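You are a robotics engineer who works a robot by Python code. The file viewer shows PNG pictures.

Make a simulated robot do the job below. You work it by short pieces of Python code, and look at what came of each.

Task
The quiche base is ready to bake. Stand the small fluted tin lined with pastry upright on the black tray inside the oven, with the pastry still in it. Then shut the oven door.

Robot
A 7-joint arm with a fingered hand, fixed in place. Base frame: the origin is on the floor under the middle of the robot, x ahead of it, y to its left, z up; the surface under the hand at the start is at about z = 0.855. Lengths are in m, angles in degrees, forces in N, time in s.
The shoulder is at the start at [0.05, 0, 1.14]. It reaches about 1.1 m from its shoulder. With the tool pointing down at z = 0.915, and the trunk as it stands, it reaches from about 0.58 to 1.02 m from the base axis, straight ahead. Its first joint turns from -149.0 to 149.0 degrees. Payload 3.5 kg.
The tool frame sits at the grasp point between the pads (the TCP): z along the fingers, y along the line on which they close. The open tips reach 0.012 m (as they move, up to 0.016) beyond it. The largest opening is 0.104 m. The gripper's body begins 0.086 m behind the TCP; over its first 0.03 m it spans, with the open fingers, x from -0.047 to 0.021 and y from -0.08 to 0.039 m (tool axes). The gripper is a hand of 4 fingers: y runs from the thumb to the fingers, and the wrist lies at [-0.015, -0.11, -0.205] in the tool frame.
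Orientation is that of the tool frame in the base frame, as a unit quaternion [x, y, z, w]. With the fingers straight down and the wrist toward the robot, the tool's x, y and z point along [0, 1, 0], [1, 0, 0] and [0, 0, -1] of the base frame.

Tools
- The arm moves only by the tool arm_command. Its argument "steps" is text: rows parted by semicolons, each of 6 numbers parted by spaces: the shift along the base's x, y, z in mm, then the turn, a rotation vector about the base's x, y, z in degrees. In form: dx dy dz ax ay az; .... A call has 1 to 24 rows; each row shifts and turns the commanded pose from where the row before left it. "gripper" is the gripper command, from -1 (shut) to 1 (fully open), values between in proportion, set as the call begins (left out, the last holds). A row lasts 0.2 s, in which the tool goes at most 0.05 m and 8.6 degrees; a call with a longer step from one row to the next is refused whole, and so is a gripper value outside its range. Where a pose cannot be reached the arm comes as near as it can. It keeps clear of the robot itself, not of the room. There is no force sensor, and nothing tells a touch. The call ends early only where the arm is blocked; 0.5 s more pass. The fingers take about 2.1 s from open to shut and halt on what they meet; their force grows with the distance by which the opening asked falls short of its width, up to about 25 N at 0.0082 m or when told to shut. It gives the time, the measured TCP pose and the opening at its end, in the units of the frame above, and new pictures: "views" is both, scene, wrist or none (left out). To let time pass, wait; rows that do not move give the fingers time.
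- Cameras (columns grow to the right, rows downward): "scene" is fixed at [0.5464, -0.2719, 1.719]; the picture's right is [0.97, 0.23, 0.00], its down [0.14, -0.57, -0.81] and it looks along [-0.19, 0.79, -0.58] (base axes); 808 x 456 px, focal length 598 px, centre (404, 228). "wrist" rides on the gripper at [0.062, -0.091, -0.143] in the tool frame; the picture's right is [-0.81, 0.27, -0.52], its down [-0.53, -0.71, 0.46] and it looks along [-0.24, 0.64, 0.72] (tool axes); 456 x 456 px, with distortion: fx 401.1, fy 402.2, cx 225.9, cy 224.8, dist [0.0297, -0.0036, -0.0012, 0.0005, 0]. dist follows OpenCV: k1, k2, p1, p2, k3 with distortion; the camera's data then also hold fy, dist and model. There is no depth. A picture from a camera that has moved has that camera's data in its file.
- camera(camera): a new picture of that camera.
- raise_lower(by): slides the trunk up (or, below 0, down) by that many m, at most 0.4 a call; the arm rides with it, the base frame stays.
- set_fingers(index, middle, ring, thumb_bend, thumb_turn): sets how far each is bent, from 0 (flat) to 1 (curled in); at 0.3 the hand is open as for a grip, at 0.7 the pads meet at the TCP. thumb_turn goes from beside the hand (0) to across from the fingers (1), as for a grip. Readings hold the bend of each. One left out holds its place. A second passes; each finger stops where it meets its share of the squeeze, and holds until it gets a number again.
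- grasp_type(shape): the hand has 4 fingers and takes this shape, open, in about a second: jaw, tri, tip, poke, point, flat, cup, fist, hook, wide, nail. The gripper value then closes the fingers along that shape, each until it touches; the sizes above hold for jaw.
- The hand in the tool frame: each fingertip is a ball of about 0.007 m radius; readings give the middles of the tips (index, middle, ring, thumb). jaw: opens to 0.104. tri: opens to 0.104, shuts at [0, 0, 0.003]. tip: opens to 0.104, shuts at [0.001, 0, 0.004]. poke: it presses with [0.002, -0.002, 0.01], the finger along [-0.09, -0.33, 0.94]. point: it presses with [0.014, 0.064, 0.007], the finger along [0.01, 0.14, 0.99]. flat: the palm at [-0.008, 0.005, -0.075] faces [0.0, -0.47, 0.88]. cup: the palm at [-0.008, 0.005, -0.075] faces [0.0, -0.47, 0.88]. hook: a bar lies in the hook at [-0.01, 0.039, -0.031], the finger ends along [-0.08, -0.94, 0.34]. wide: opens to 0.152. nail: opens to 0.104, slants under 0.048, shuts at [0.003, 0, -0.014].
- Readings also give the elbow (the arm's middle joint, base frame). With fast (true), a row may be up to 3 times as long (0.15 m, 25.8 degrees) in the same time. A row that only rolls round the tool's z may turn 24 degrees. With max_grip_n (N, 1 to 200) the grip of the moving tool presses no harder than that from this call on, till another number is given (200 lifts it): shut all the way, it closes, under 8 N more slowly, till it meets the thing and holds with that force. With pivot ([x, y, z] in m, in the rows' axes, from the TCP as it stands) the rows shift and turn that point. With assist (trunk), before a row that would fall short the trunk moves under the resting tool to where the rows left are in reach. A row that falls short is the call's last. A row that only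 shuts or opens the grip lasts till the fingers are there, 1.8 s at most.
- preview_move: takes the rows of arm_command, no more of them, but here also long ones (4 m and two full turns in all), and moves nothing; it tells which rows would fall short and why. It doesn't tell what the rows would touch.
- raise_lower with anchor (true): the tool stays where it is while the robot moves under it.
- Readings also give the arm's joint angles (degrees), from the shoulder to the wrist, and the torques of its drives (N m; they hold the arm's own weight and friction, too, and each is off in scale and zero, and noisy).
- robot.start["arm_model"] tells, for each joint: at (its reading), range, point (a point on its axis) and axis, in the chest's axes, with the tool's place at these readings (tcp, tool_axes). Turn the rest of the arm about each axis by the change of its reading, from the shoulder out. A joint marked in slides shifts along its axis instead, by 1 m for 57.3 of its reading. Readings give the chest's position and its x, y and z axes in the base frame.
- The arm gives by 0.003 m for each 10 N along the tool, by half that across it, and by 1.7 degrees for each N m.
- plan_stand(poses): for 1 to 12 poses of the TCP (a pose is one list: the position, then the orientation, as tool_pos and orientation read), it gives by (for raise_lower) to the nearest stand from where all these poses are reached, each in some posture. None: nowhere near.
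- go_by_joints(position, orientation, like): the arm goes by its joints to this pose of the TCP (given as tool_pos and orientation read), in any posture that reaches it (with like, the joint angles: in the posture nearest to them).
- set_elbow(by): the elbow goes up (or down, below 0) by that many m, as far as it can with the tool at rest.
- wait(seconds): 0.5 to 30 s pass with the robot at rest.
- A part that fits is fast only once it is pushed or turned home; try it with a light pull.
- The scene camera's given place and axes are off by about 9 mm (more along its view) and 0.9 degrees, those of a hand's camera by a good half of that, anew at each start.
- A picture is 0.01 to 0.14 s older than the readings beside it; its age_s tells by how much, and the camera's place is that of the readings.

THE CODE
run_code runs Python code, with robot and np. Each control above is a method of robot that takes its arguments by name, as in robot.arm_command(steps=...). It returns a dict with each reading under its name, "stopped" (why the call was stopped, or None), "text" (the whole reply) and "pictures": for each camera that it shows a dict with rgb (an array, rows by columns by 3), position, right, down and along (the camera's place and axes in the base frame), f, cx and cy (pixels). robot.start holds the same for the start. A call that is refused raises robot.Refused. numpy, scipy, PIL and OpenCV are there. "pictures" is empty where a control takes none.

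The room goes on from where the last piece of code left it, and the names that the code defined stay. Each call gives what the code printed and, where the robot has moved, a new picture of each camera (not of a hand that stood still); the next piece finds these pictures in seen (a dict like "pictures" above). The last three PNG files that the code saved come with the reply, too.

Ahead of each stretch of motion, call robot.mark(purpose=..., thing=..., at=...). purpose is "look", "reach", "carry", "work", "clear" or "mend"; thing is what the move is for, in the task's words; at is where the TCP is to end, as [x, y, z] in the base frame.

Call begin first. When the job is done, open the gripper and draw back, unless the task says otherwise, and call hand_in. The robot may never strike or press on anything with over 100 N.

Request:
begin()

```text
The code runs in /workdir/runs/start0.
time_s: 0.0
tool_pos: [0.2258, 0.6138, 1.3857]
orientation: [0.706, 0.708, 0.0, 0.001]
finger_gap: 0.1039
shape: jaw
bend: [0.3, 0.3, 0.3, 0.3, 0.97]
fingertips: [[0.0061, 0.0589, 0.0032], [-0.0104, 0.0589, 0.0043], [-0.0278, 0.0591, 0.0002], [0.0003, -0.0589, 0.0017]]
joint angles: [-83.7, 126.9, 10.3, 9.8, -41.4, -115.2, 61.5]
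joint torques: [-0.8, 18.29, 23.28, 17.07, -0.58, 0.66, 0.25]
elbow: [0.1044, 0.5171, 1.5317]
trunk travel left (down, up): [-0.625, 0.085]
chest position: [-0.0007, 0.0016, 1.139]
chest axes: [[1.0, 0.0004, 0.001], [-0.0004, 1.0, -0.0013], [-0.001, 0.0013, 1.0]]
at 0 s; pictures: scene, wrist
```

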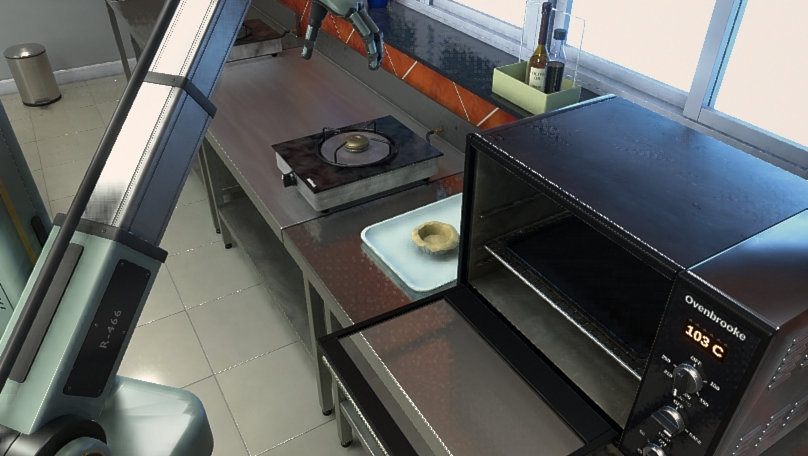

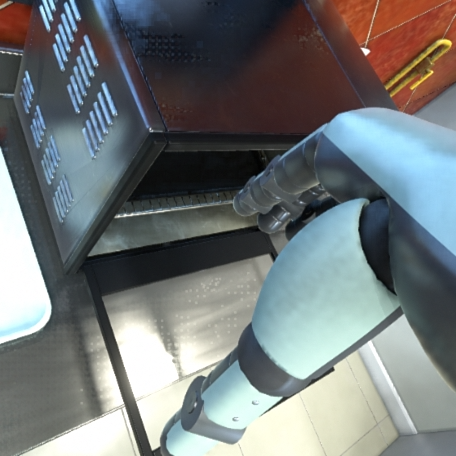

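```python
import numpy as np, cv2
from PIL import Image
s=robot.start
for k,v in s.items():
    if k not in('pictures',): print(k, v)
for c,p in s['pictures'].items():
    print(c,{k:v for k,v in p.items() if k!='rgb'})
def big(img,box,sc,name):
    x0,y0,x1,y1=box
    im=Image.fromarray(img[y0:y1,x0:x1]).resize(((x1-x0)*sc,(y1-y0)*sc),Image.BICUBIC); im.save(name)
S0=s['pictures']['scene']; W0=s['pictures']['wrist']
big(S0['rgb'],(0,0,808,456),2,'a.png')
big(S0['rgb'],(340,170,520,320),6,'b.png')
big(W0['rgb'],(0,0,456,456),2,'c.png')
```

```text
stopped None
text time_s: 0.0
tool_pos: [0.2258, 0.6138, 1.3857]
orientation: [0.706, 0.708, 0.0, 0.001]
finger_gap: 0.1039
shape: jaw
bend: [0.3, 0.3, 0.3, 0.3, 0.97]
fingertips: [[0.0061, 0.0589, 0.0032], [-0.0104, 0.0589, 0.0043], [-0.0278, 0.0591, 0.0002], [0.0003, -0.0589, 0.0017]]
joint angles: [-83.7, 126.9, 10.3, 9.8, -41.4, -115.2, 61.5]
joint torques: [-0.8, 18.29, 23.28, 17.07, -0.58, 0.66, 0.25]
elbow: [0.1044, 0.5171, 1.5317]
trunk travel left (down, up): [-0.625, 0.085]
chest position: [-0.0007, 0.0016, 1.139]
chest axes: [[1.0, 0.0004, 0.001], [-0.0004, 1.0, -0.0013], [-0.001, 0.0013, 1.0]]
time_s 0.0
tool_pos [0.2258, 0.6138, 1.3857]
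orientation [0.706, 0.708, 0.0, 0.001]
finger_gap 0.1039
shape jaw
bend [0.3, 0.3, 0.3, 0.3, 0.97]
fingertips [[0.0061, 0.0589, 0.0032], [-0.0104, 0.0589, 0.0043], [-0.0278, 0.0591, 0.0002], [0.0003, -0.0589, 0.0017]]
joint angles [-83.7, 126.9, 10.3, 9.8, -41.4, -115.2, 61.5]
joint torques [-0.8, 18.29, 23.28, 17.07, -0.58, 0.66, 0.25]
elbow [0.1044, 0.5171, 1.5317]
trunk travel left (down, up) [-0.625, 0.085]
chest position [-0.0007, 0.0016, 1.139]
chest axes [[1.0, 0.0004, 0.001], [-0.0004, 1.0, -0.0013], [-0.001, 0.0013, 1.0]]
arm_model {'at': [-83.66, 126.95, 10.33, 9.82, -41.38, -115.18, 61.47], 'range': [[-147.0, 147.0], [38.0, 138.0], [0.0, 14.0], [0.0, 14.0], [-164.0, 164.0], [-115.0, 115.0], [-172.0, 172.0]], 'point': [[0.051, -0.0013, -0.1294], [0.0511, -0.0015, 0.0006], [0.092, 0.3637, 0.2777], [0.109, 0.5155, 0.3929], [0.109, 0.5155, 0.3929], [0.1179, 0.5949, 0.4531], [0.1569, 0.5951, 0.4012]], 'axis': [[-0.001, 0.0013, -1.0], [0.9939, -0.1104, -0.0011], [0.0888, 0.7935, 0.6021], [0.0888, 0.7935, 0.6021], [0.0888, 0.7935, 0.6021], [0.7024, -0.4784, 0.5269], [0.6013, 0.0028, -0.799]], 'slides': [False, False, True, True, False, False, False], 'tcp': [0.2282, 0.6106, 0.2478], 'tool_axes': [[-0.0009, 1.0, 0.0028], [1.0, 0.0009, -0.0006], [-0.0006, 0.0028, -1.0]]}
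scene {'position': array([ 0.5464, -0.2719,  1.719 ]), 'right': array([0.9729, 0.2312, 0.    ]), 'down': array([ 0.135 , -0.5682, -0.8117]), 'along': array([-0.1877,  0.7897, -0.584 ]), 'f': 598.5, 'cx': 404.0, 'cy': 228.0, 'age_s': 0.104}
wrist {'position': array([0.1341, 0.6761, 1.5285]), 'right': array([ 0.2752, -0.8105,  0.5169]), 'down': array([-0.7135, -0.5326, -0.4553]), 'along': array([ 0.6443, -0.2436, -0.7249]), 'f': 401.1, 'cx': 225.9, 'cy': 224.8, 'fy': 402.2, 'dist': array([ 0.0297, -0.0036, -0.0012,  0.0005,  0.    ]), 'model': 'radial', 'age_s': 0.088}
at 0 s; pictures: a.png, b.png, c.png
```

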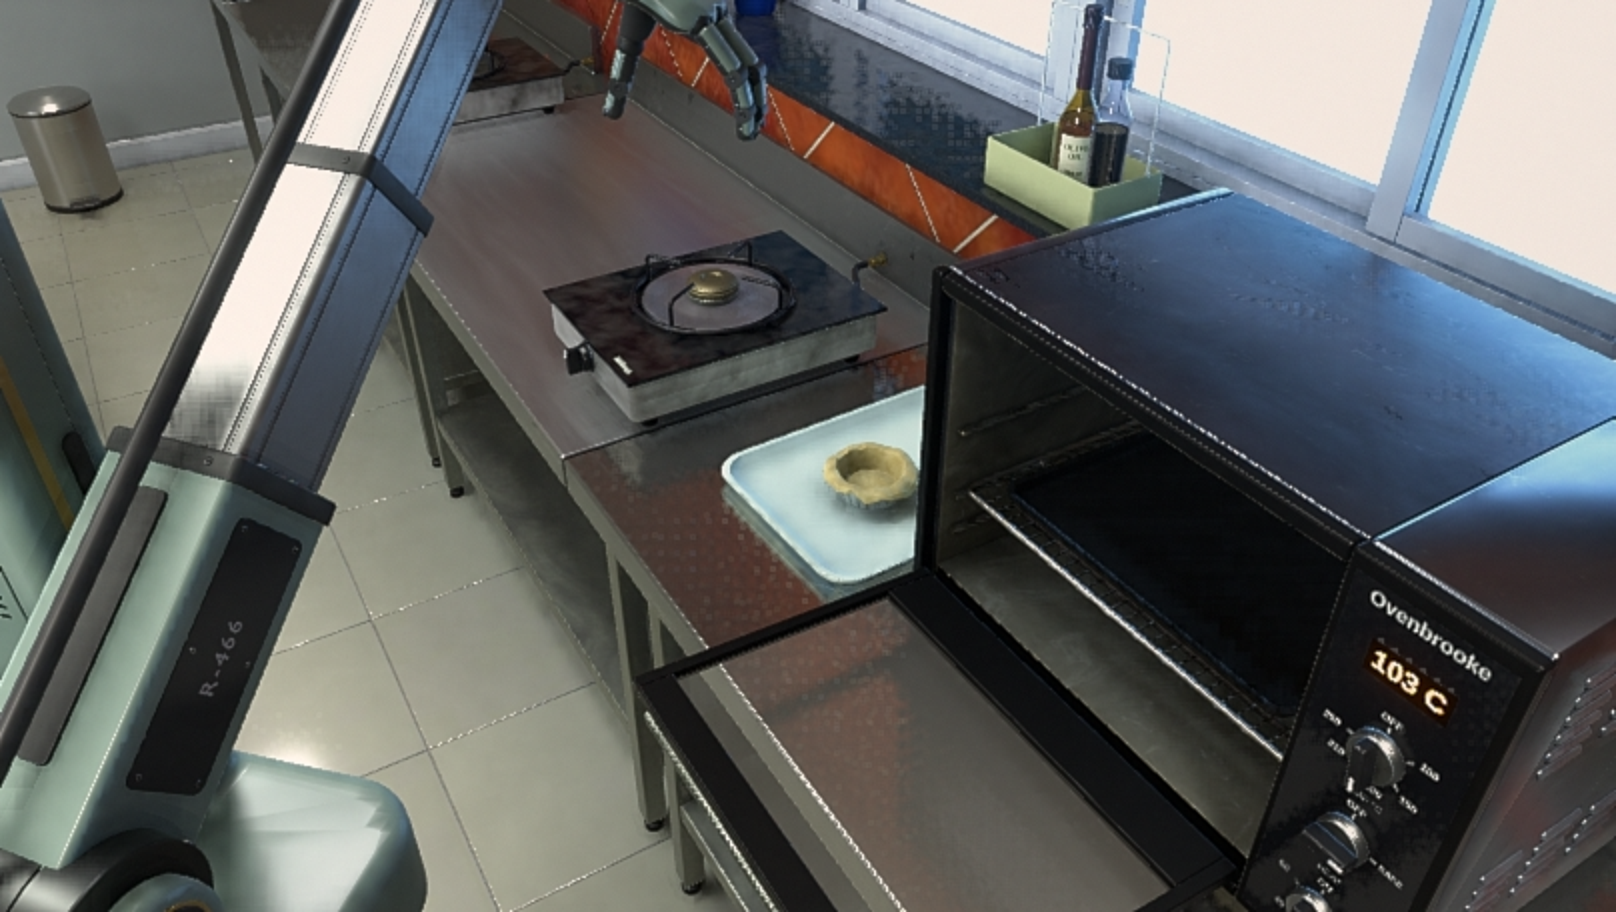

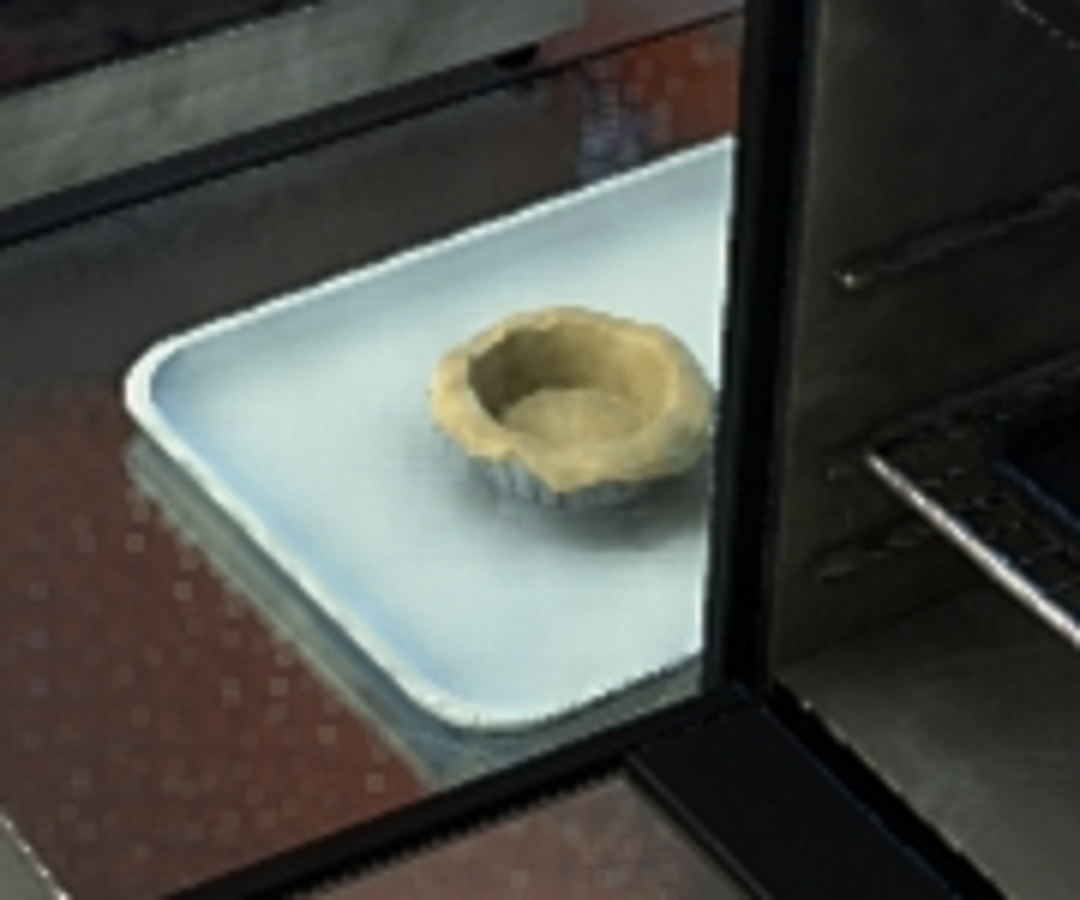

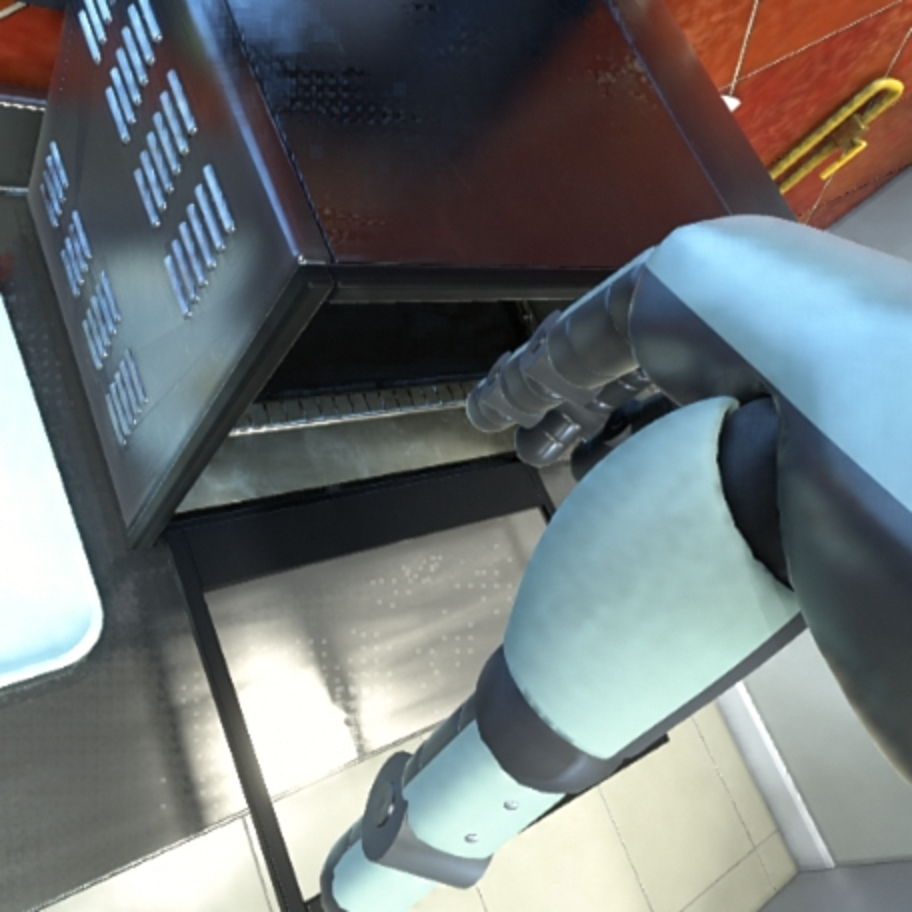

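```python
from scipy.spatial.transform import Rotation as Rot
np.set_printoptions(precision=4,suppress=True)
def ray(P,u,v):
    f=P['f']; fy=P.get('fy',f)
    if 'dist' in P:
        K=np.array([[f,0,P['cx']],[0,fy,P['cy']],[0,0,1]])
        x,y=cv2.undistortPoints(np.array([[[u,v]]],float),K,np.array(P['dist'],float))[0,0]
    else: x=(u-P['cx'])/f; y=(v-P['cy'])/fy
    d=np.array(P['along'])+x*np.array(P['right'])+y*np.array(P['down'])
    return np.array(P['position']),d/np.linalg.norm(d)
def proj(P,X):
    X=np.atleast_2d(X)-P['position']
    c=np.stack([X@P['right'],X@P['down'],X@P['along']],1)
    f=P['f']; fy=P.get('fy',f)
    x=c[:,0]/c[:,2]; y=c[:,1]/c[:,2]
    if 'dist' in P:
        k1,k2,p1,p2,k3=P['dist']; r2=x*x+y*y; g=1+k1*r2+k2*r2**2+k3*r2**3
        x,y=x*g+2*p1*x*y+p2*(r2+2*x*x), y*g+p1*(r2+2*y*y)+2*p2*x*y
    return np.stack([f*x+P['cx'],fy*y+P['cy']],1)
def onz(P,u,v,z):
    o,d=ray(P,u,v); return o+d*(z-o[2])/d[2]
def tri(*obs):
    A=np.zeros((3,3));b=np.zeros(3);rs=[]
    for P,u,v in obs:
        o,d=ray(P,u,v);M=np.eye(3)-np.outer(d,d);A+=M;b+=M@o;rs.append((o,M))
    X=np.linalg.solve(A,b)
    return X,[round(float(np.linalg.norm(M@(X-o))),4) for o,M in rs]
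pairs={'top FL':((945,268),(303,262)),'bot FL':((920,575),(133,545)),'door hinge L':((925,572),(168,520)),
'glass L hinge side':((890,597),(205,592)),'glass R hinge':((1175,885),(540,508)),'rack L':((970,492),(232,434)),'tray corner':((838,583),(92,650))}
for k,(a,b) in pairs.items(): print(k,tri((S0,a[0]/2,a[1]/2),(W0,b[0]/2,b[1]/2)))
for k,a in {'tin':(871,470),'trayFL':(722,470),'trayFR':(838,583),'tab edge':(565,460),'tab edge2':(700,640)}.items():
    print(k,[onz(S0,a[0]/2,a[1]/2,z) for z in(.855,.87,.89)])
print('tips',proj(S0,np.array([[.2258+.0589,.6138+.006,1.3857-.003],[.2258-.0589,.6138,1.3857-.002]]))*2)
def enh(img,g=0.5): return (255*(img/255.)**g).astype(np.uint8)
big(enh(S0['rgb']),(440,110,808,456),4,'a.png')
big(enh(S0['rgb']),(290,270,640,456),4,'b.png')
big(enh(W0['rgb']),(40,110,300,300),5,'c.png')
```

```text
top FL (array([0.4436, 0.688 , 1.2359]), [0.001, 0.001])
bot FL (array([0.438 , 0.6869, 0.8724]), [0.003, 0.003])
door hinge L (array([0.4517, 0.671 , 0.898 ]), [0.0052, 0.0052])
glass L hinge side (array([0.4186, 0.6184, 0.8989]), [0.0012, 0.0012])
glass R hinge (array([0.6945, 0.3429, 0.899 ]), [0.0011, 0.0011])
rack L (array([0.4865, 0.6685, 1.0082]), [0.0011, 0.0011])
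tray corner (array([0.3529, 0.6685, 0.8598]), [0.0031, 0.0031])
tin [array([0.35  , 0.8858, 0.855 ]), array([0.3534, 0.8657, 0.87  ]), array([0.3579, 0.8389, 0.89  ])]
trayFL [array([0.1737, 0.8439, 0.855 ]), array([0.1802, 0.8245, 0.87  ]), array([0.1888, 0.7987, 0.89  ])]
trayFR [array([0.3543, 0.676 , 0.855 ]), array([0.3576, 0.6596, 0.87  ]), array([0.3621, 0.6376, 0.89  ])]
tab edge [array([-0.0202,  0.8191,  0.855 ]), array([-0.0104,  0.8002,  0.87  ]), array([0.0028, 0.7749, 0.89  ])]
tab edge2 [array([0.2359, 0.5589, 0.855 ]), array([0.2413, 0.5444, 0.87  ]), array([0.2485, 0.5252, 0.89  ])]
tips [[746.9374 116.9278]
 [604.3374 106.3389]]
at 0 s; pictures: a.png, b.png, c.png
```

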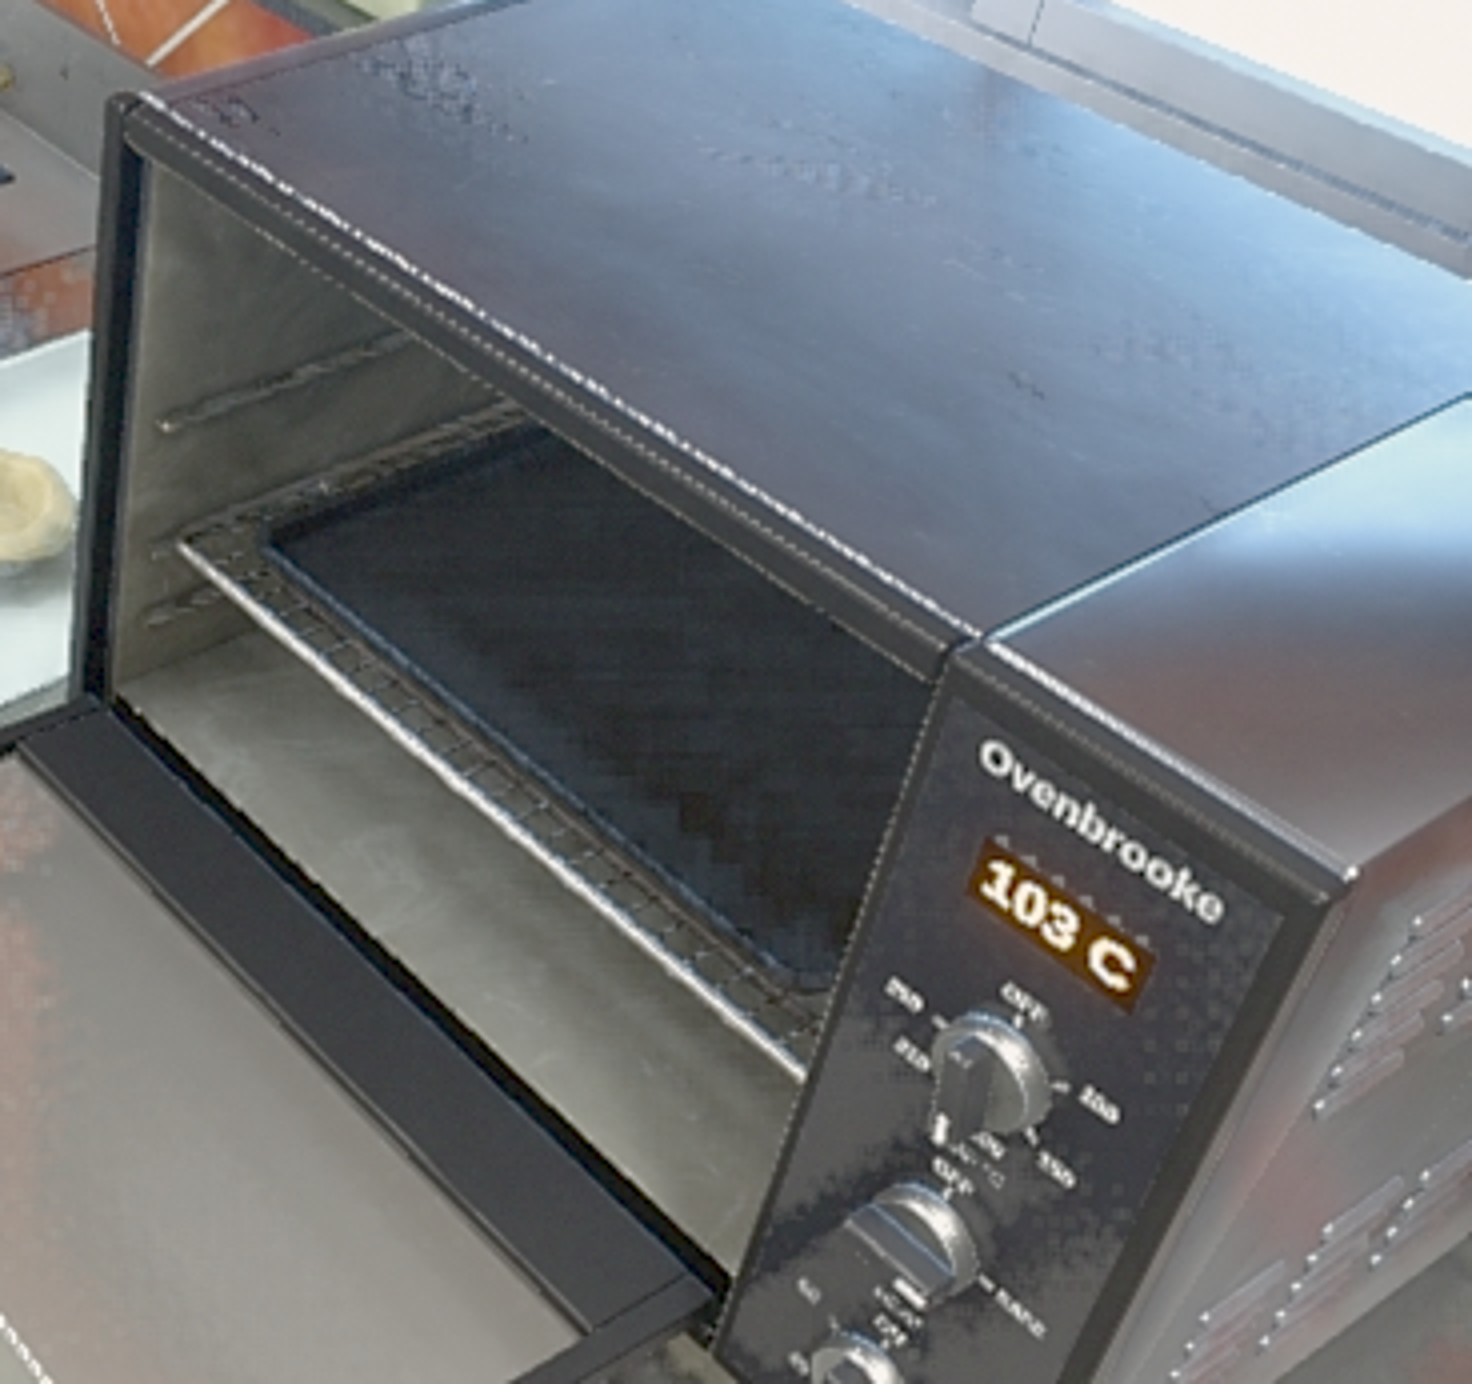

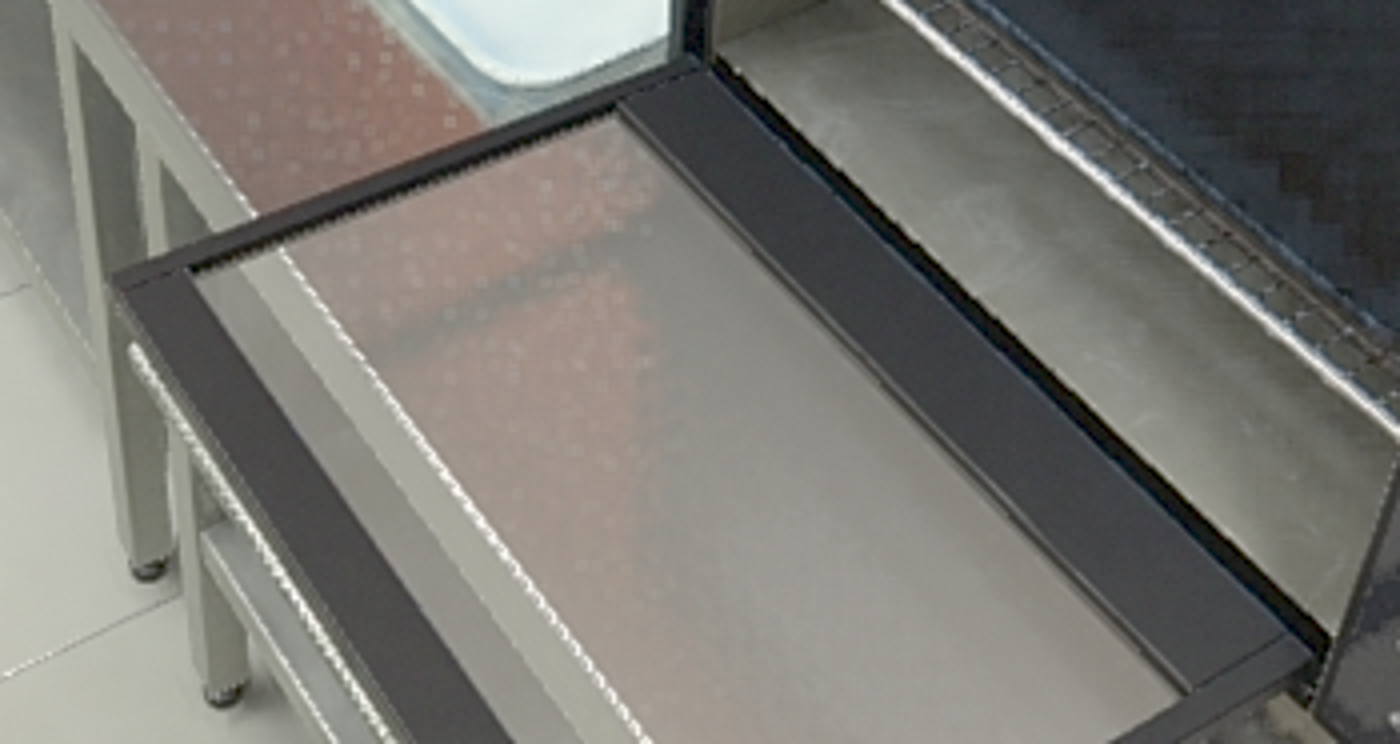

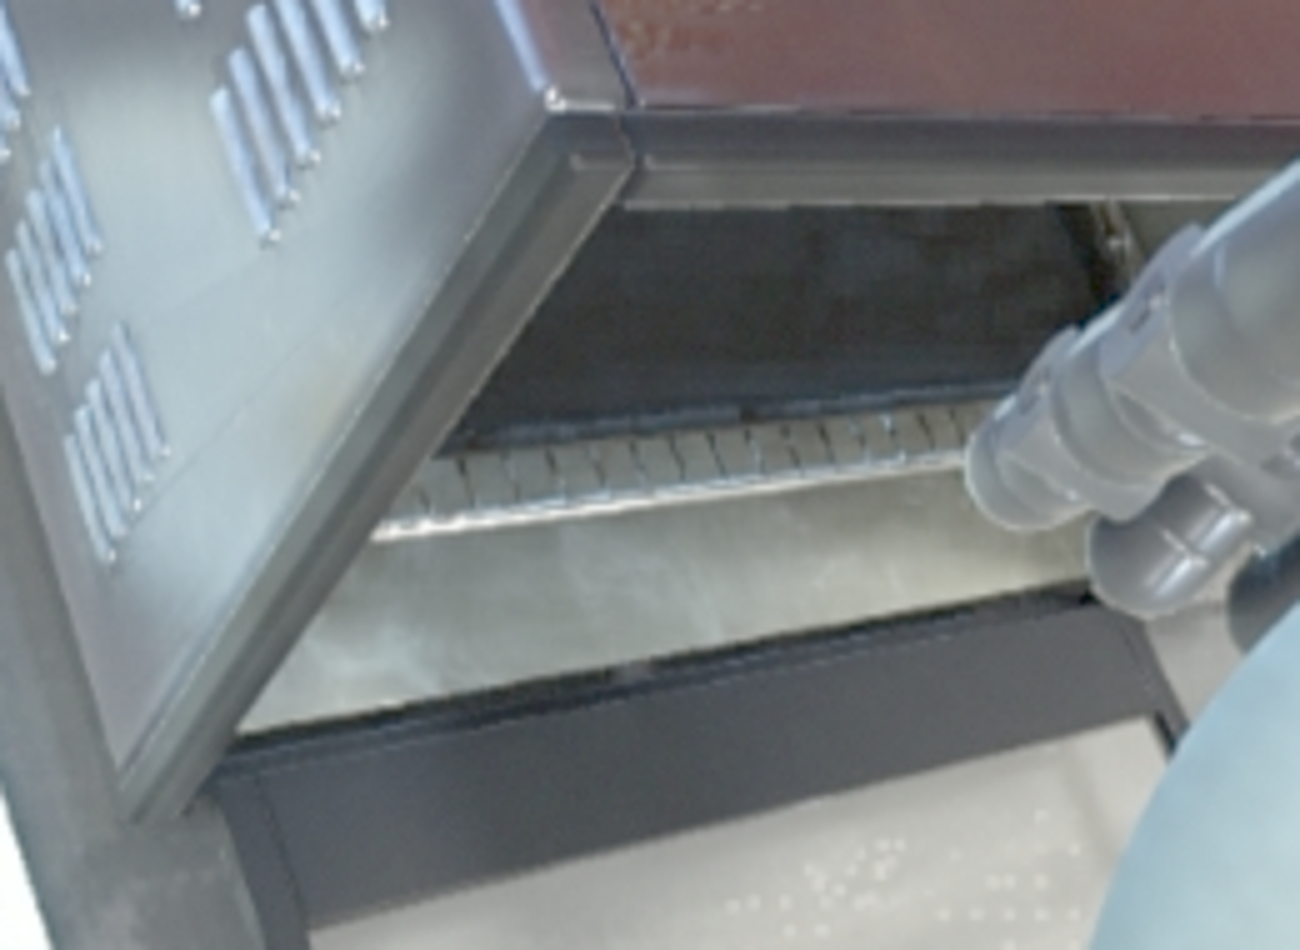

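```python
n=np.array([1,1,0])/2**.5; l=np.array([-1,1,0])/2**.5; ez=np.array([0,0,1.])
M=np.stack([n,l,ez]) # base->oven axes
def ab(X): return M@np.asarray(X)
def xyz(A): return M.T@np.asarray(A)
def ona(P,u,v,a):
    o,d=ray(P,u,v); return o+d*(a-o@n)/(d@n)
def onb(P,u,v,b):
    o,d=ray(P,u,v); return o+d*(b-o@l)/(d@l)
A=lambda u,v:(440+u/4,110+v/4)
for k,p in {'open TL':(150,160),'open BL':(115,695),'open TR':(935,680),'open BR':(730,1280),'top TR':(1352,875),'top TL':(145,97),'top seam':(985,640)}.items():
    print(k,ab(ona(S0,*A(*p),0.795)),ab(ona(S0,*A(*p),0.80)))
for k,p in {'rackL':(183,545),'rackR':(803,1075),'trayFL':(262,545),'trayFR':(790,985),'trayL far':(545,430)}.items():
    print(k,[ab(onz(S0,*A(*p),z)) for z in (1.0,1.008,1.02,1.03)])
B=lambda u,v:(290+u/4,270+v/4)
for k,p in {'door FL':(110,277),'door hingeL':(690,55),'door hingeR':(1320,660),'door edge':(440,740),'glassFL':(190,270),'handleL':(137,348),'handle':(385,740)}.items():
    print(k,[ab(onz(S0,*B(*p),z)) for z in (.9,.88,.86,.84)])
C=lambda u,v:(40+u/5,110+v/5)
for k,p in {'rack':(380,538),'rack2':(960,460),'trayfront':(450,445),'trayfront2':(990,390),'trayR':(1055,210),'trayR2':(1100,290)}.items():
    print(k,[ab(onz(W0,*C(*p),z)) for z in (1.0,1.008,1.02,1.03)])
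for k,p in {'doorL':(290,900),'doorFR':(668,738),'door front':(320,897),'door front2':(560,800),'table edge':(20,905),'table edge2':(245,815)}.items():
    print(k,[ab(onz(W0,p[0]/2,p[1]/2,z)) for z in (.9,.88,.855)])
T=lambda u,v:(340+u/6,170+v/6)
for k,p in {'tinL':(430,400),'tinR':(716,410),'tinfar':(570,307),'tinnear':(570,490),'bottom':(565,510),'floorc':(572,425)}.items():
    print(k,[ab(onz(S0,*T(*p),z)) for z in (.86,.88,.89,.9)])
big(enh(S0['rgb'],.7),(280,0,410,90),8,'a.png')
big(enh(W0['rgb'],.7),(100,330,360,456),5,'b.png')
```

```text
open TL [0.795  0.1502 1.215 ] [0.8    0.1562 1.2108]
open BL [0.795  0.1436 0.9089] [0.8    0.1496 0.9021]
open TR [ 0.795  -0.2627  1.2166] [ 0.8    -0.2601  1.2124]
open BR [ 0.795  -0.2637  0.9047] [ 0.8    -0.2611  0.8979]
top TR [ 0.795  -0.3932  1.2411] [ 0.8    -0.3916  1.2372]
top TL [0.795  0.157  1.2428] [0.8    0.1631 1.2388]
top seam [ 0.795  -0.2737  1.241 ] [ 0.8    -0.2711  1.237 ]
rackL [array([0.8232, 0.1351, 1.    ]), array([0.8162, 0.1272, 1.008 ]), array([0.8057, 0.1153, 1.02  ]), array([0.797 , 0.1054, 1.03  ])]
rackR [array([ 0.8191, -0.2518,  1.    ]), array([ 0.8121, -0.2554,  1.008 ]), array([ 0.8017, -0.2609,  1.02  ]), array([ 0.793 , -0.2654,  1.03  ])]
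trayFL [array([0.8564, 0.1147, 1.    ]), array([0.849, 0.107, 1.008]), array([0.838 , 0.0954, 1.02  ]), array([0.8288, 0.0858, 1.03  ])]
trayFR [array([ 0.8508, -0.2182,  1.    ]), array([ 0.8435, -0.2222,  1.008 ]), array([ 0.8325, -0.2282,  1.02  ]), array([ 0.8234, -0.2332,  1.03  ])]
trayL far [array([1.0473, 0.1141, 1.    ]), array([1.0378, 0.1064, 1.008 ]), array([1.0236, 0.0948, 1.02  ]), array([1.0117, 0.0852, 1.03  ])]
door FL [array([0.4679, 0.1731, 0.9   ]), array([0.4746, 0.1914, 0.88  ]), array([0.4813, 0.2098, 0.86  ]), array([0.488 , 0.2282, 0.84  ])]
door hingeL [array([0.7905, 0.1583, 0.9   ]), array([0.8051, 0.1763, 0.88  ]), array([0.8197, 0.1943, 0.86  ]), array([0.8342, 0.2123, 0.84  ])]
door hingeR [array([ 0.788 , -0.2662,  0.9   ]), array([ 0.8025, -0.2586,  0.88  ]), array([ 0.817 , -0.2509,  0.86  ]), array([ 0.8315, -0.2433,  0.84  ])]
door edge [array([ 0.4731, -0.1139,  0.9   ]), array([ 0.4799, -0.1026,  0.88  ]), array([ 0.4867, -0.0912,  0.86  ]), array([ 0.4935, -0.0799,  0.84  ])]
glassFL [array([0.5016, 0.1575, 0.9   ]), array([0.5091, 0.1755, 0.88  ]), array([0.5166, 0.1935, 0.86  ]), array([0.5241, 0.2115, 0.84  ])]
handleL [array([0.4598, 0.1269, 0.9   ]), array([0.4663, 0.1442, 0.88  ]), array([0.4728, 0.1614, 0.86  ]), array([0.4792, 0.1786, 0.84  ])]
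handle [array([ 0.4551, -0.1029,  0.9   ]), array([ 0.4615, -0.0912,  0.88  ]), array([ 0.4679, -0.0796,  0.86  ]), array([ 0.4742, -0.068 ,  0.84  ])]
rack [array([0.8208, 0.1245, 1.    ]), array([0.817 , 0.1284, 1.008 ]), array([0.8114, 0.1343, 1.02  ]), array([0.8067, 0.1392, 1.03  ])]
rack2 [array([ 0.8233, -0.1112,  1.    ]), array([ 0.8195, -0.1038,  1.008 ]), array([ 0.8138, -0.0925,  1.02  ]), array([ 0.8091, -0.0832,  1.03  ])]
trayfront [array([0.8504, 0.0911, 1.    ]), array([0.8462, 0.0956, 1.008 ]), array([0.8399, 0.1022, 1.02  ]), array([0.8346, 0.1077, 1.03  ])]
trayfront2 [array([ 0.8519, -0.1413,  1.    ]), array([ 0.8477, -0.1333,  1.008 ]), array([ 0.8414, -0.1214,  1.02  ]), array([ 0.8361, -0.1115,  1.03  ])]
trayR [array([ 0.9356, -0.2219,  1.    ]), array([ 0.9301, -0.2128,  1.008 ]), array([ 0.9219, -0.199 ,  1.02  ]), array([ 0.915 , -0.1876,  1.03  ])]
trayR2 [array([ 0.8946, -0.226 ,  1.    ]), array([ 0.8897, -0.2168,  1.008 ]), array([ 0.8824, -0.2029,  1.02  ]), array([ 0.8763, -0.1914,  1.03  ])]
doorL [array([0.497, 0.149, 0.9  ]), array([0.4946, 0.1415, 0.88  ]), array([0.4916, 0.1322, 0.855 ])]
doorFR [array([ 0.4616, -0.278 ,  0.9   ]), array([ 0.4581, -0.2991,  0.88  ]), array([ 0.4536, -0.3254,  0.855 ])]
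door front [array([0.4891, 0.1273, 0.9   ]), array([0.4864, 0.1192, 0.88  ]), array([0.4831, 0.109 , 0.855 ])]
door front2 [array([ 0.4627, -0.1143,  0.9   ]), array([ 0.4592, -0.1301,  0.88  ]), array([ 0.4548, -0.1499,  0.855 ])]
table edge [array([0.5689, 0.3086, 0.9   ]), array([0.5687, 0.3063, 0.88  ]), array([0.5686, 0.3033, 0.855 ])]
table edge2 [array([0.5625, 0.1625, 0.9   ]), array([0.5621, 0.1555, 0.88  ]), array([0.5617, 0.1467, 0.855 ])]
tinL [array([0.8172, 0.3978, 0.86  ]), array([0.8027, 0.3751, 0.88  ]), array([0.7954, 0.3637, 0.89  ]), array([0.7882, 0.3524, 0.9   ])]
tinR [array([0.911 , 0.3321, 0.86  ]), array([0.8943, 0.3109, 0.88  ]), array([0.886 , 0.3003, 0.89  ]), array([0.8776, 0.2897, 0.9   ])]
tinfar [array([0.9015, 0.4222, 0.86  ]), array([0.885 , 0.3989, 0.88  ]), array([0.8768, 0.3873, 0.89  ]), array([0.8685, 0.3756, 0.9   ])]
tinnear [array([0.8322, 0.3197, 0.86  ]), array([0.8173, 0.2988, 0.88  ]), array([0.8099, 0.2883, 0.89  ]), array([0.8025, 0.2779, 0.9   ])]
bottom [array([0.8236, 0.3103, 0.86  ]), array([0.8089, 0.2896, 0.88  ]), array([0.8016, 0.2793, 0.89  ]), array([0.7942, 0.2689, 0.9   ])]
floorc [array([0.8564, 0.3541, 0.86  ]), array([0.841 , 0.3324, 0.88  ]), array([0.8333, 0.3215, 0.89  ]), array([0.8256, 0.3106, 0.9   ])]
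at 0 s; pictures: a.png, b.png
```

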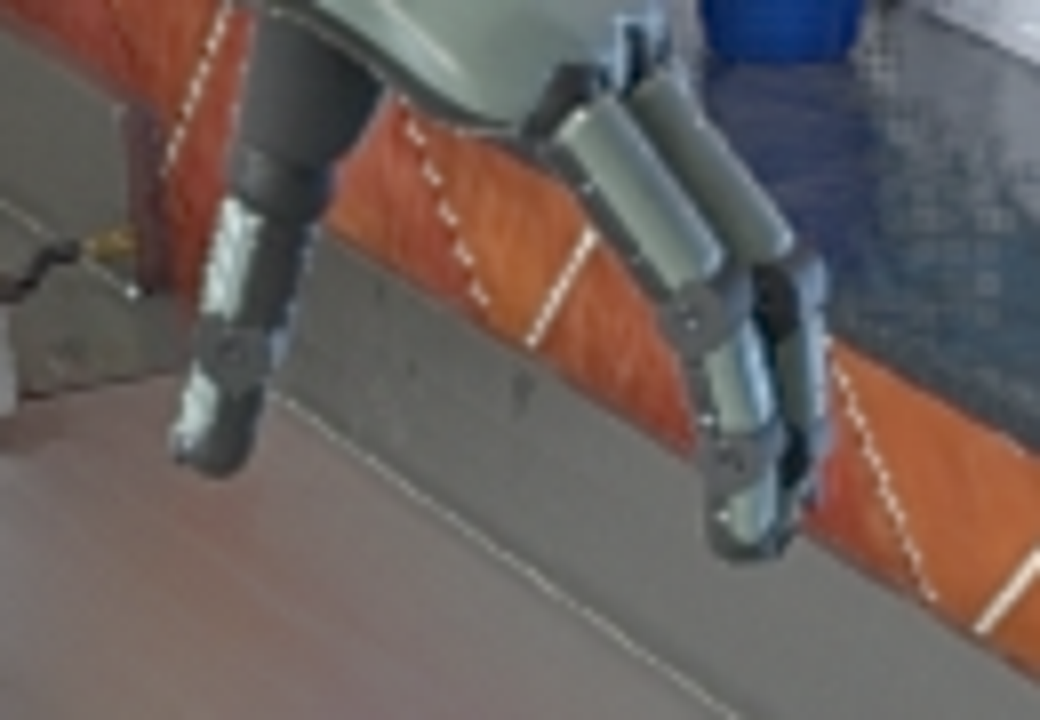

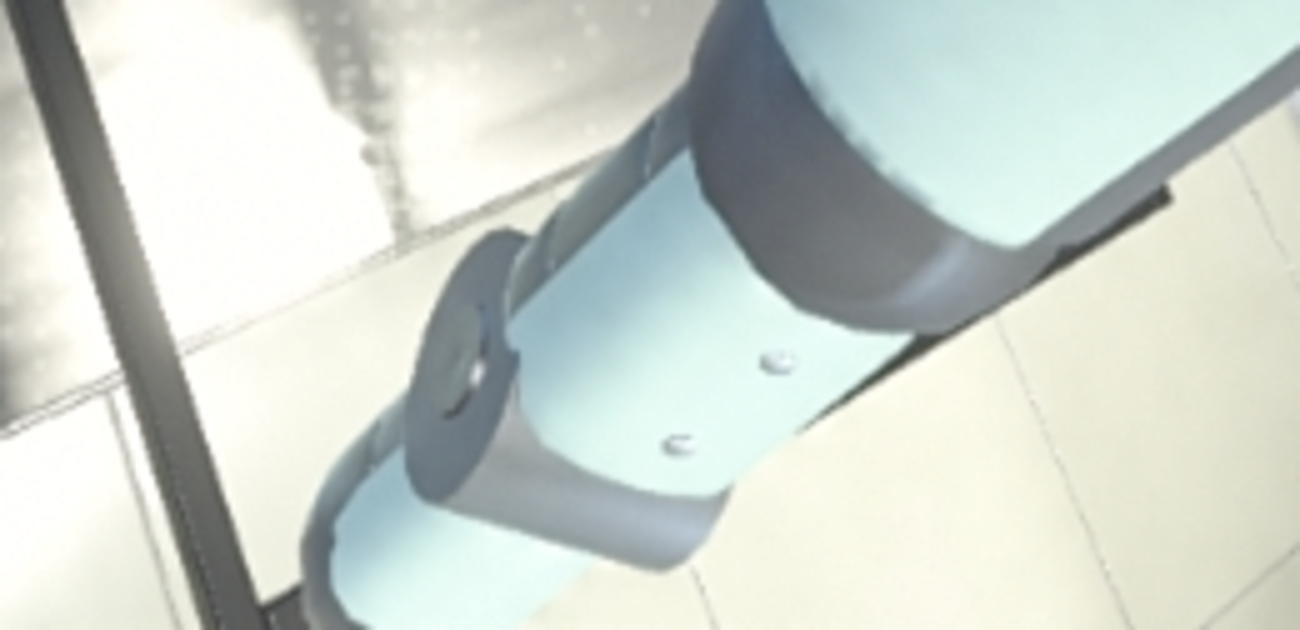

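```python
from scipy.optimize import least_squares
am=s['arm_model']
AT=np.array(am['at']);PT=np.array(am['point']);AX=np.array(am['axis']);AX/=np.linalg.norm(AX,axis=1)[:,None]
RG=np.array(am['range'])
R0=Rot.from_matrix(np.array(am['tool_axes']).T).as_matrix();T0=np.array(am['tcp'])
def fk(q,chest=np.array(s['chest position'])):
    R=np.eye(3);t=np.zeros(3)
    for i in range(7):
        d=np.radians(q[i]-AT[i])
        if am['slides'][i]: Ri=np.eye(3);ti=AX[i]*d
        else: Ri=Rot.from_rotvec(AX[i]*d).as_matrix();ti=PT[i]-Ri@PT[i]
        t=t+R@ti;R=R@Ri
    return R@T0+t+chest,R@R0
def ik(p,R,q0,chest=np.array(s['chest position'])):
    def full(x): return np.array([x[0],x[1],x[2],x[2],x[3],x[4],x[5]])
    def f(x):
        pp,RR=fk(full(x),chest); return np.r_[(pp-p)*5,Rot.from_matrix(RR@R.T).as_rotvec()]
    x0=np.array([q0[0],q0[1],(q0[2]+q0[3])/2,*q0[4:]])
    r=least_squares(f,x0,method='lm'); return full(r.x),np.linalg.norm(r.fun)
def ori(theta,yaw,up=False,roll=0):
    # yaw: heading in oven axes (deg, left positive); theta: pitch down
    t=np.radians(theta);h=np.cos(np.radians(yaw))*n+np.sin(np.radians(yaw))*l
    z=np.cos(t)*h-np.sin(t)*ez; x=np.sin(t)*h+np.cos(t)*ez
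    if not up: x=-x
    R=np.stack([x,np.cross(z,x),z],1)
    return Rot.from_rotvec(h*np.radians(roll)).as_matrix()@R
def interp(p0,Ra,p1,Rb,N):
    rv=Rot.from_matrix(Rb@Ra.T).as_rotvec()
    return [(p0+(p1-p0)*k/N,Rot.from_rotvec(rv*k/N).as_matrix()@Ra) for k in range(1,N+1)]
p0=np.array(s['tool_pos']);Rs=Rot.from_quat(s['orientation']).as_matrix()
for up in (False,True):
  for yaw in (0,):
    R1=ori(38,yaw,up); p1=xyz([.76,.335,.96])
    print('up',up,'angle',np.degrees(np.linalg.norm(Rot.from_matrix(R1@Rs.T).as_rotvec())))
    q=np.array(s['joint angles'])
    path=interp(p0,Rs,p1,R1,12)+interp(p1,R1,xyz([.84,.335,.87]),R1,2)+interp(xyz([.84,.335,.87]),R1,xyz([.68,.25,1.05]),R1,2)+interp(xyz([.68,.25,1.05]),R1,xyz([.7,-.05,1.05]),R1,3)+interp(xyz([.7,-.05,1.05]),R1,xyz([.92,-.05,1.03]),R1,2)
    for p,R in path:
        q,e=ik(p,R,q); print(np.round(q,0),round(e,3),ab(p),ab(p+R@[-.015,-.11,-.205]))
```

```text
up False angle 139.5713725778115
[ -85.  124.    9.    9.  -43. -107.   54.] 0.0 [0.6075 0.2794 1.3502] [0.4996 0.3466 1.5456]
[-85. 121.   9.   9. -44. -98.  46.] 0.0 [0.6214 0.2845 1.3147] [0.4948 0.3472 1.5002]
[-85. 118.   8.   8. -44. -89.  39.] 0.0 [0.6353 0.2895 1.2793] [0.4916 0.3438 1.4546]
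[-84. 115.   7.   7. -43. -80.  31.] 0.0 [0.6491 0.2946 1.2438] [0.4905 0.3366 1.4094]
[-83. 111.   6.   6. -41. -70.  23.] 0.0 [0.663  0.2996 1.2083] [0.4924 0.3261 1.365 ]
[-82. 107.   6.   6. -38. -60.  14.] 0.0 [0.6768 0.3047 1.1728] [0.4975 0.313  1.3216]
[-80. 104.   6.   6. -34. -51.   3.] 0.0 [0.6907 0.3097 1.1374] [0.5064 0.2981 1.2797]
[-78. 100.   5.   5. -27. -42. -11.] 0.0 [0.7046 0.3148 1.1019] [0.5192 0.2821 1.2394]
[-76.  96.   5.   5. -16. -34. -29.] 0.0 [0.7184 0.3198 1.0664] [0.5359 0.266  1.201 ]
[-74.  92.   6.   6.  -0. -29. -53.] 0.0 [0.7323 0.3249 1.031 ] [0.5564 0.2505 1.1647]
[-72.  89.   6.   6.  18. -29. -80.] 0.0 [0.7461 0.3299 0.9955] [0.5805 0.2366 1.1304]
[ -69.   86.    7.    7.   33.  -32. -104.] 0.0 [0.76  0.335 0.96 ] [0.6077 0.225  1.098 ]
[ -68.   83.    8.    8.   39.  -29. -110.] 0.0 [0.8   0.335 0.915] [0.6477 0.225  1.053 ]
[ -67.   79.    9.    9.   44.  -28. -117.] 0.0 [0.84  0.335 0.87 ] [0.6877 0.225  1.008 ]
[ -66.   86.    6.    6.   38.  -34. -109.] 0.0 [0.76   0.2925 0.96  ] [0.6077 0.1825 1.098 ]
[ -65.   95.    4.    4.   32.  -42. -102.] 0.0 [0.68 0.25 1.05] [0.5277 0.14   1.188 ]
[ -54.   95.    3.    3.   42.  -49. -115.] 0.0 [0.6867 0.15   1.05  ] [0.5344 0.04   1.188 ]
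[ -42.   95.    3.    3.   49.  -57. -125.] 0.0 [0.6933 0.05   1.05  ] [ 0.541 -0.06   1.188]
[ -31.   95.    4.    4.   54.  -65. -133.] 0.0 [ 0.7  -0.05  1.05] [ 0.5477 -0.16    1.188 ]
[ -34.   93.    7.    7.   54.  -62. -133.] 0.0 [ 0.81 -0.05  1.04] [ 0.6577 -0.16    1.178 ]
[ -35.   92.   10.   10.   54.  -60. -133.] 0.0 [ 0.92 -0.05  1.03] [ 0.7677 -0.16    1.168 ]
up True angle 67.85963833624132
[ -84.  124.   10.   10.  -42. -111.   68.] 0.0 [0.6075 0.2794 1.3502] [0.5085 0.3464 1.5504]
[ -84.  121.    9.    9.  -43. -108.   75.] 0.0 [0.6214 0.2845 1.3147] [0.5124 0.3519 1.5095]
[ -84.  118.    9.    9.  -44. -104.   83.] 0.0 [0.6353 0.2895 1.2793] [0.5166 0.3582 1.4679]
[ -85.  114.    8.    8.  -45. -100.   90.] 0.0 [0.6491 0.2946 1.2438] [0.5215 0.3652 1.4256]
[-85. 111.   8.   8. -46. -97.  98.] 0.0 [0.663  0.2996 1.2083] [0.5269 0.3729 1.3829]
[-85. 107.   8.   8. -48. -94. 106.] 0.0 [0.6768 0.3047 1.1728] [0.5331 0.3814 1.3396]
[-85. 103.   8.   8. -50. -91. 114.] 0.0 [0.6907 0.3097 1.1374] [0.5401 0.3906 1.2959]
[-85.  99.   8.   8. -52. -88. 122.] 0.0 [0.7046 0.3148 1.1019] [0.548  0.4004 1.2519]
[-86.  96.   8.   8. -54. -86. 131.] 0.0 [0.7184 0.3198 1.0664] [0.5568 0.4108 1.2077]
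[-86.  92.   9.   9. -56. -85. 140.] 0.0 [0.7323 0.3249 1.031 ] [0.5666 0.4217 1.1633]
[-86.  88.   9.   9. -59. -84. 148.] 0.0 [0.7461 0.3299 0.9955] [0.5774 0.4331 1.1188]
[-86.  85.  10.  10. -61. -83. 157.] 0.0 [0.76  0.335 0.96 ] [0.5892 0.445  1.0744]
[-84.  82.  11.  11. -61. -80. 158.] 0.0 [0.8   0.335 0.915] [0.6292 0.445  1.0294]
[-82.  79.  12.  12. -62. -77. 160.] 0.0 [0.84  0.335 0.87 ] [0.6692 0.445  0.9844]
[-83.  85.   9.   9. -61. -81. 156.] 0.0 [0.76   0.2925 0.96  ] [0.5892 0.4025 1.0744]
[-85.  92.   6.   6. -60. -86. 150.] 0.0 [0.68 0.25 1.05] [0.5092 0.36   1.1644]
[-77.  92.   5.   5. -59. -79. 145.] 0.0 [0.6867 0.15   1.05  ] [0.5159 0.26   1.1644]
[-67.  93.   4.   4. -57. -70. 140.] 0.0 [0.6933 0.05   1.05  ] [0.5226 0.16   1.1644]
[-56.  93.   3.   3. -54. -61. 133.] 0.0 [ 0.7  -0.05  1.05] [0.5292 0.06   1.1644]
[-54.  91.   6.   6. -54. -59. 133.] 0.0 [ 0.81 -0.05  1.04] [0.6392 0.06   1.1544]
[-53.  90.   9.   9. -54. -57. 133.] 0.0 [ 0.92 -0.05  1.03] [0.7492 0.06   1.1444]
at 0 s; pictures: none, as the robot has not moved
```

```python
def orp(tilt,yaw):
    h=np.cos(np.radians(yaw))*n+np.sin(np.radians(yaw))*l; t=np.radians(tilt)
    z=np.sin(t)*h-np.cos(t)*ez; y=np.cos(t)*h+np.sin(t)*ez
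    return np.stack([np.cross(y,z),y,z],1)
camT={k:Rs.T@(W0[k]-(p0 if k=='position' else 0)) for k in('position','right','down','along')}
print(camT)
def wcam(p,R):
    P=dict(W0); 
    for k in camT: P[k]=R@camT[k]+(p if k=='position' else 0)
    return P
tin=np.array([.841,.335,.875])
ring=lambda c,r,N=12:np.array([xyz([c[0]+r*np.cos(t),c[1]+r*np.sin(t),c[2]]) for t in np.linspace(0,2*np.pi,N,endpoint=False)])
for P_,tl,yw in [([.72,.29,.95],35,10),([.72,.29,.93],30,10),([.72,.29,.93],25,10),([.74,.30,.92],30,10),([.70,.28,1.0],20,10),([.68,.28,1.1],15,0)]:
    p=xyz(P_);R=orp(tl,yw);C_=wcam(p,R)
    uv=proj(C_,ring(tin,.055)); 
    print(P_,tl,yw,'cam',ab(C_['position']),'tin uv',uv.min(0),uv.max(0),'ik',np.round(ik(p,R,np.array([-80,90,6,6,-20,-20,20.]))[0]))
q=np.array(s['joint angles'])
for p,R in interp(p0,Rs,xyz([.72,.29,.94]),orp(28,10),12):
    q,e=ik(p,R,q);print(np.round(q),ab(p))
```

```text
{'position': array([ 0.0624, -0.0913, -0.143 ]), 'right': array([-0.812 ,  0.2736, -0.5154]), 'down': array([-0.5299, -0.7156,  0.455 ]), 'along': array([-0.2444,  0.6426,  0.7262])}
[0.72, 0.29, 0.95] 35 10 cam [0.5547 0.3242 1.0148] tin uv [ 66.6033 229.6619] [194.0355 325.8299] ik [-75.  81.   5.   5. -62. -21.  67.]
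[0.72, 0.29, 0.93] 30 10 cam [0.5609 0.3253 1.0082] tin uv [ 89.8486 194.991 ] [216.1666 293.1354] ik [-74.  81.   5.   5. -50. -23.  56.]
[0.72, 0.29, 0.93] 25 10 cam [0.5681 0.3265 1.021 ] tin uv [ 98.4314 179.6367] [223.93  281.595] ik [-74.  83.   5.   5. -38. -28.  44.]
[0.74, 0.3, 0.92] 30 10 cam [0.5809 0.3353 0.9982] tin uv [ 96.6446 198.5502] [231.3525 305.2232] ik [-74.  81.   6.   6. -51. -23.  57.]
[0.7, 0.28, 1.0] 20 10 cam [0.5565 0.318  1.1032] tin uv [ 70.4871 207.2984] [185.1754 302.882 ] ik [-74.  92.   5.   5. -25. -39.  31.]
[0.68, 0.28, 1.1] 15 0 cam [0.5548 0.3424 1.2145] tin uv [ 22.5809 233.7452] [129.8341 323.5584] ik [-77. 103.   5.   5. -29. -59.  37.]
[ -84.  124.    9.    9.  -41. -109.   60.] [0.6042 0.2757 1.3486]
[ -84.  122.    9.    9.  -40. -103.   59.] [0.6147 0.277  1.3114]
[-83. 119.   8.   8. -40. -96.  58.] [0.6253 0.2783 1.2743]
[-83. 116.   7.   7. -39. -89.  56.] [0.6358 0.2796 1.2371]
[-82. 112.   6.   6. -39. -82.  55.] [0.6463 0.2809 1.2   ]
[-81. 109.   6.   6. -39. -75.  54.] [0.6568 0.2822 1.1628]
[-80. 105.   5.   5. -39. -67.  53.] [0.6674 0.2835 1.1257]
[-79. 101.   5.   5. -39. -59.  52.] [0.6779 0.2848 1.0886]
[-78.  96.   5.   5. -39. -51.  51.] [0.6884 0.2861 1.0514]
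[-77.  92.   5.   5. -40. -42.  50.] [0.6989 0.2874 1.0143]
[-76.  87.   5.   5. -42. -34.  49.] [0.7095 0.2887 0.9771]
[-74.  83.   5.   5. -44. -26.  49.] [0.72 0.29 0.94]
at 0 s; pictures: none, as the robot has not moved
```

```python
cmd={'p':p0.copy(),'R':Rs.copy()}
log=[]
def pose(r): return np.array(r['tool_pos']),Rot.from_quat(r['orientation']).as_matrix()
def rows_of(path,p=None,R=None):
    p=cmd['p'] if p is None else p; R=cmd['R'] if R is None else R; out=[]
    for pp,RR in path:
        d=(pp-p)*1000; rv=np.degrees(Rot.from_matrix(RR@R.T).as_rotvec())
        out.append(' '.join('%.2f'%v for v in np.r_[d,rv])); p,R=pp,RR
    return '; '.join(out)
def smooth(p_a,Ra,p_b,Rb,N,e=0.6):
    rv=Rot.from_matrix(Rb@Ra.T).as_rotvec();out=[]
    for k in range(1,N+1):
        u=k/N; w=(1-e)*u+e*(0.5-0.5*np.cos(np.pi*u))
        out.append((p_a+(p_b-p_a)*w,Rot.from_rotvec(rv*w).as_matrix()@Ra))
    return out
def report(r):
    p,R=pose(r)
    print('t',r['time_s'],'stopped',r['stopped'],'tcp ab',ab(p),'err mm',(p-cmd['p'])*1000,'ang err',np.degrees(Rot.from_matrix(R@cmd['R'].T).as_rotvec()).round(2))
    print(' gap',r['finger_gap'],'bend',r['bend'],'tips',r['fingertips']);print(' q',r['joint angles'],'tq',r['joint torques'],'chest',r['chest position'])
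def run(path,**kw):
    r=robot.arm_command(steps=rows_of(path),**kw)
    cmd['p'],cmd['R']=path[-1][0].copy(),path[-1][1].copy()
    log.append(r);report(r);return r
p1=xyz([.71,.30,.94]);R1=orp(28,10)
path=smooth(p0,Rs,p1,R1,14)
print(robot.preview_move(steps=rows_of(path))['text'])
robot.mark(purpose='reach',thing='small fluted tin lined with pastry',at=list(map(float,p1)))
r=run(path,views='both')
W1=r['pictures']['wrist'];S1=r['pictures']['scene']
big(W1['rgb'],(40,150,280,340),5,'a.png')
big(S1['rgb'],(180,80,520,340),4,'b.png')
```

```text
every row is in reach
fingertips at the last pose, as now bent (base frame): [[0.316, 0.76, 0.965], [0.331, 0.751, 0.965], [0.344, 0.74, 0.968], [0.261, 0.671, 0.911]]
t 4.0 stopped None tcp ab [0.7109 0.3001 0.9404] err mm [0.5862 0.7222 0.4   ] ang err [-0.16  0.09 -0.27]
 gap 0.1037 bend [0.3, 0.3, 0.3, 0.3, 0.97] tips [[0.0061, 0.0589, 0.0032], [-0.0104, 0.0589, 0.0043], [-0.0278, 0.0591, 0.0002], [0.0003, -0.0589, 0.0017]]
 q [-75.3, 83.1, 5.0, 4.6, -44.6, -26.7, 50.5] tq [-0.15, 18.19, -4.4, -3.42, -0.19, 1.05, 0.25] chest [-0.0006, 0.0015, 1.139]
at 4 s; pictures: scene, wrist, a.png, b.png
```

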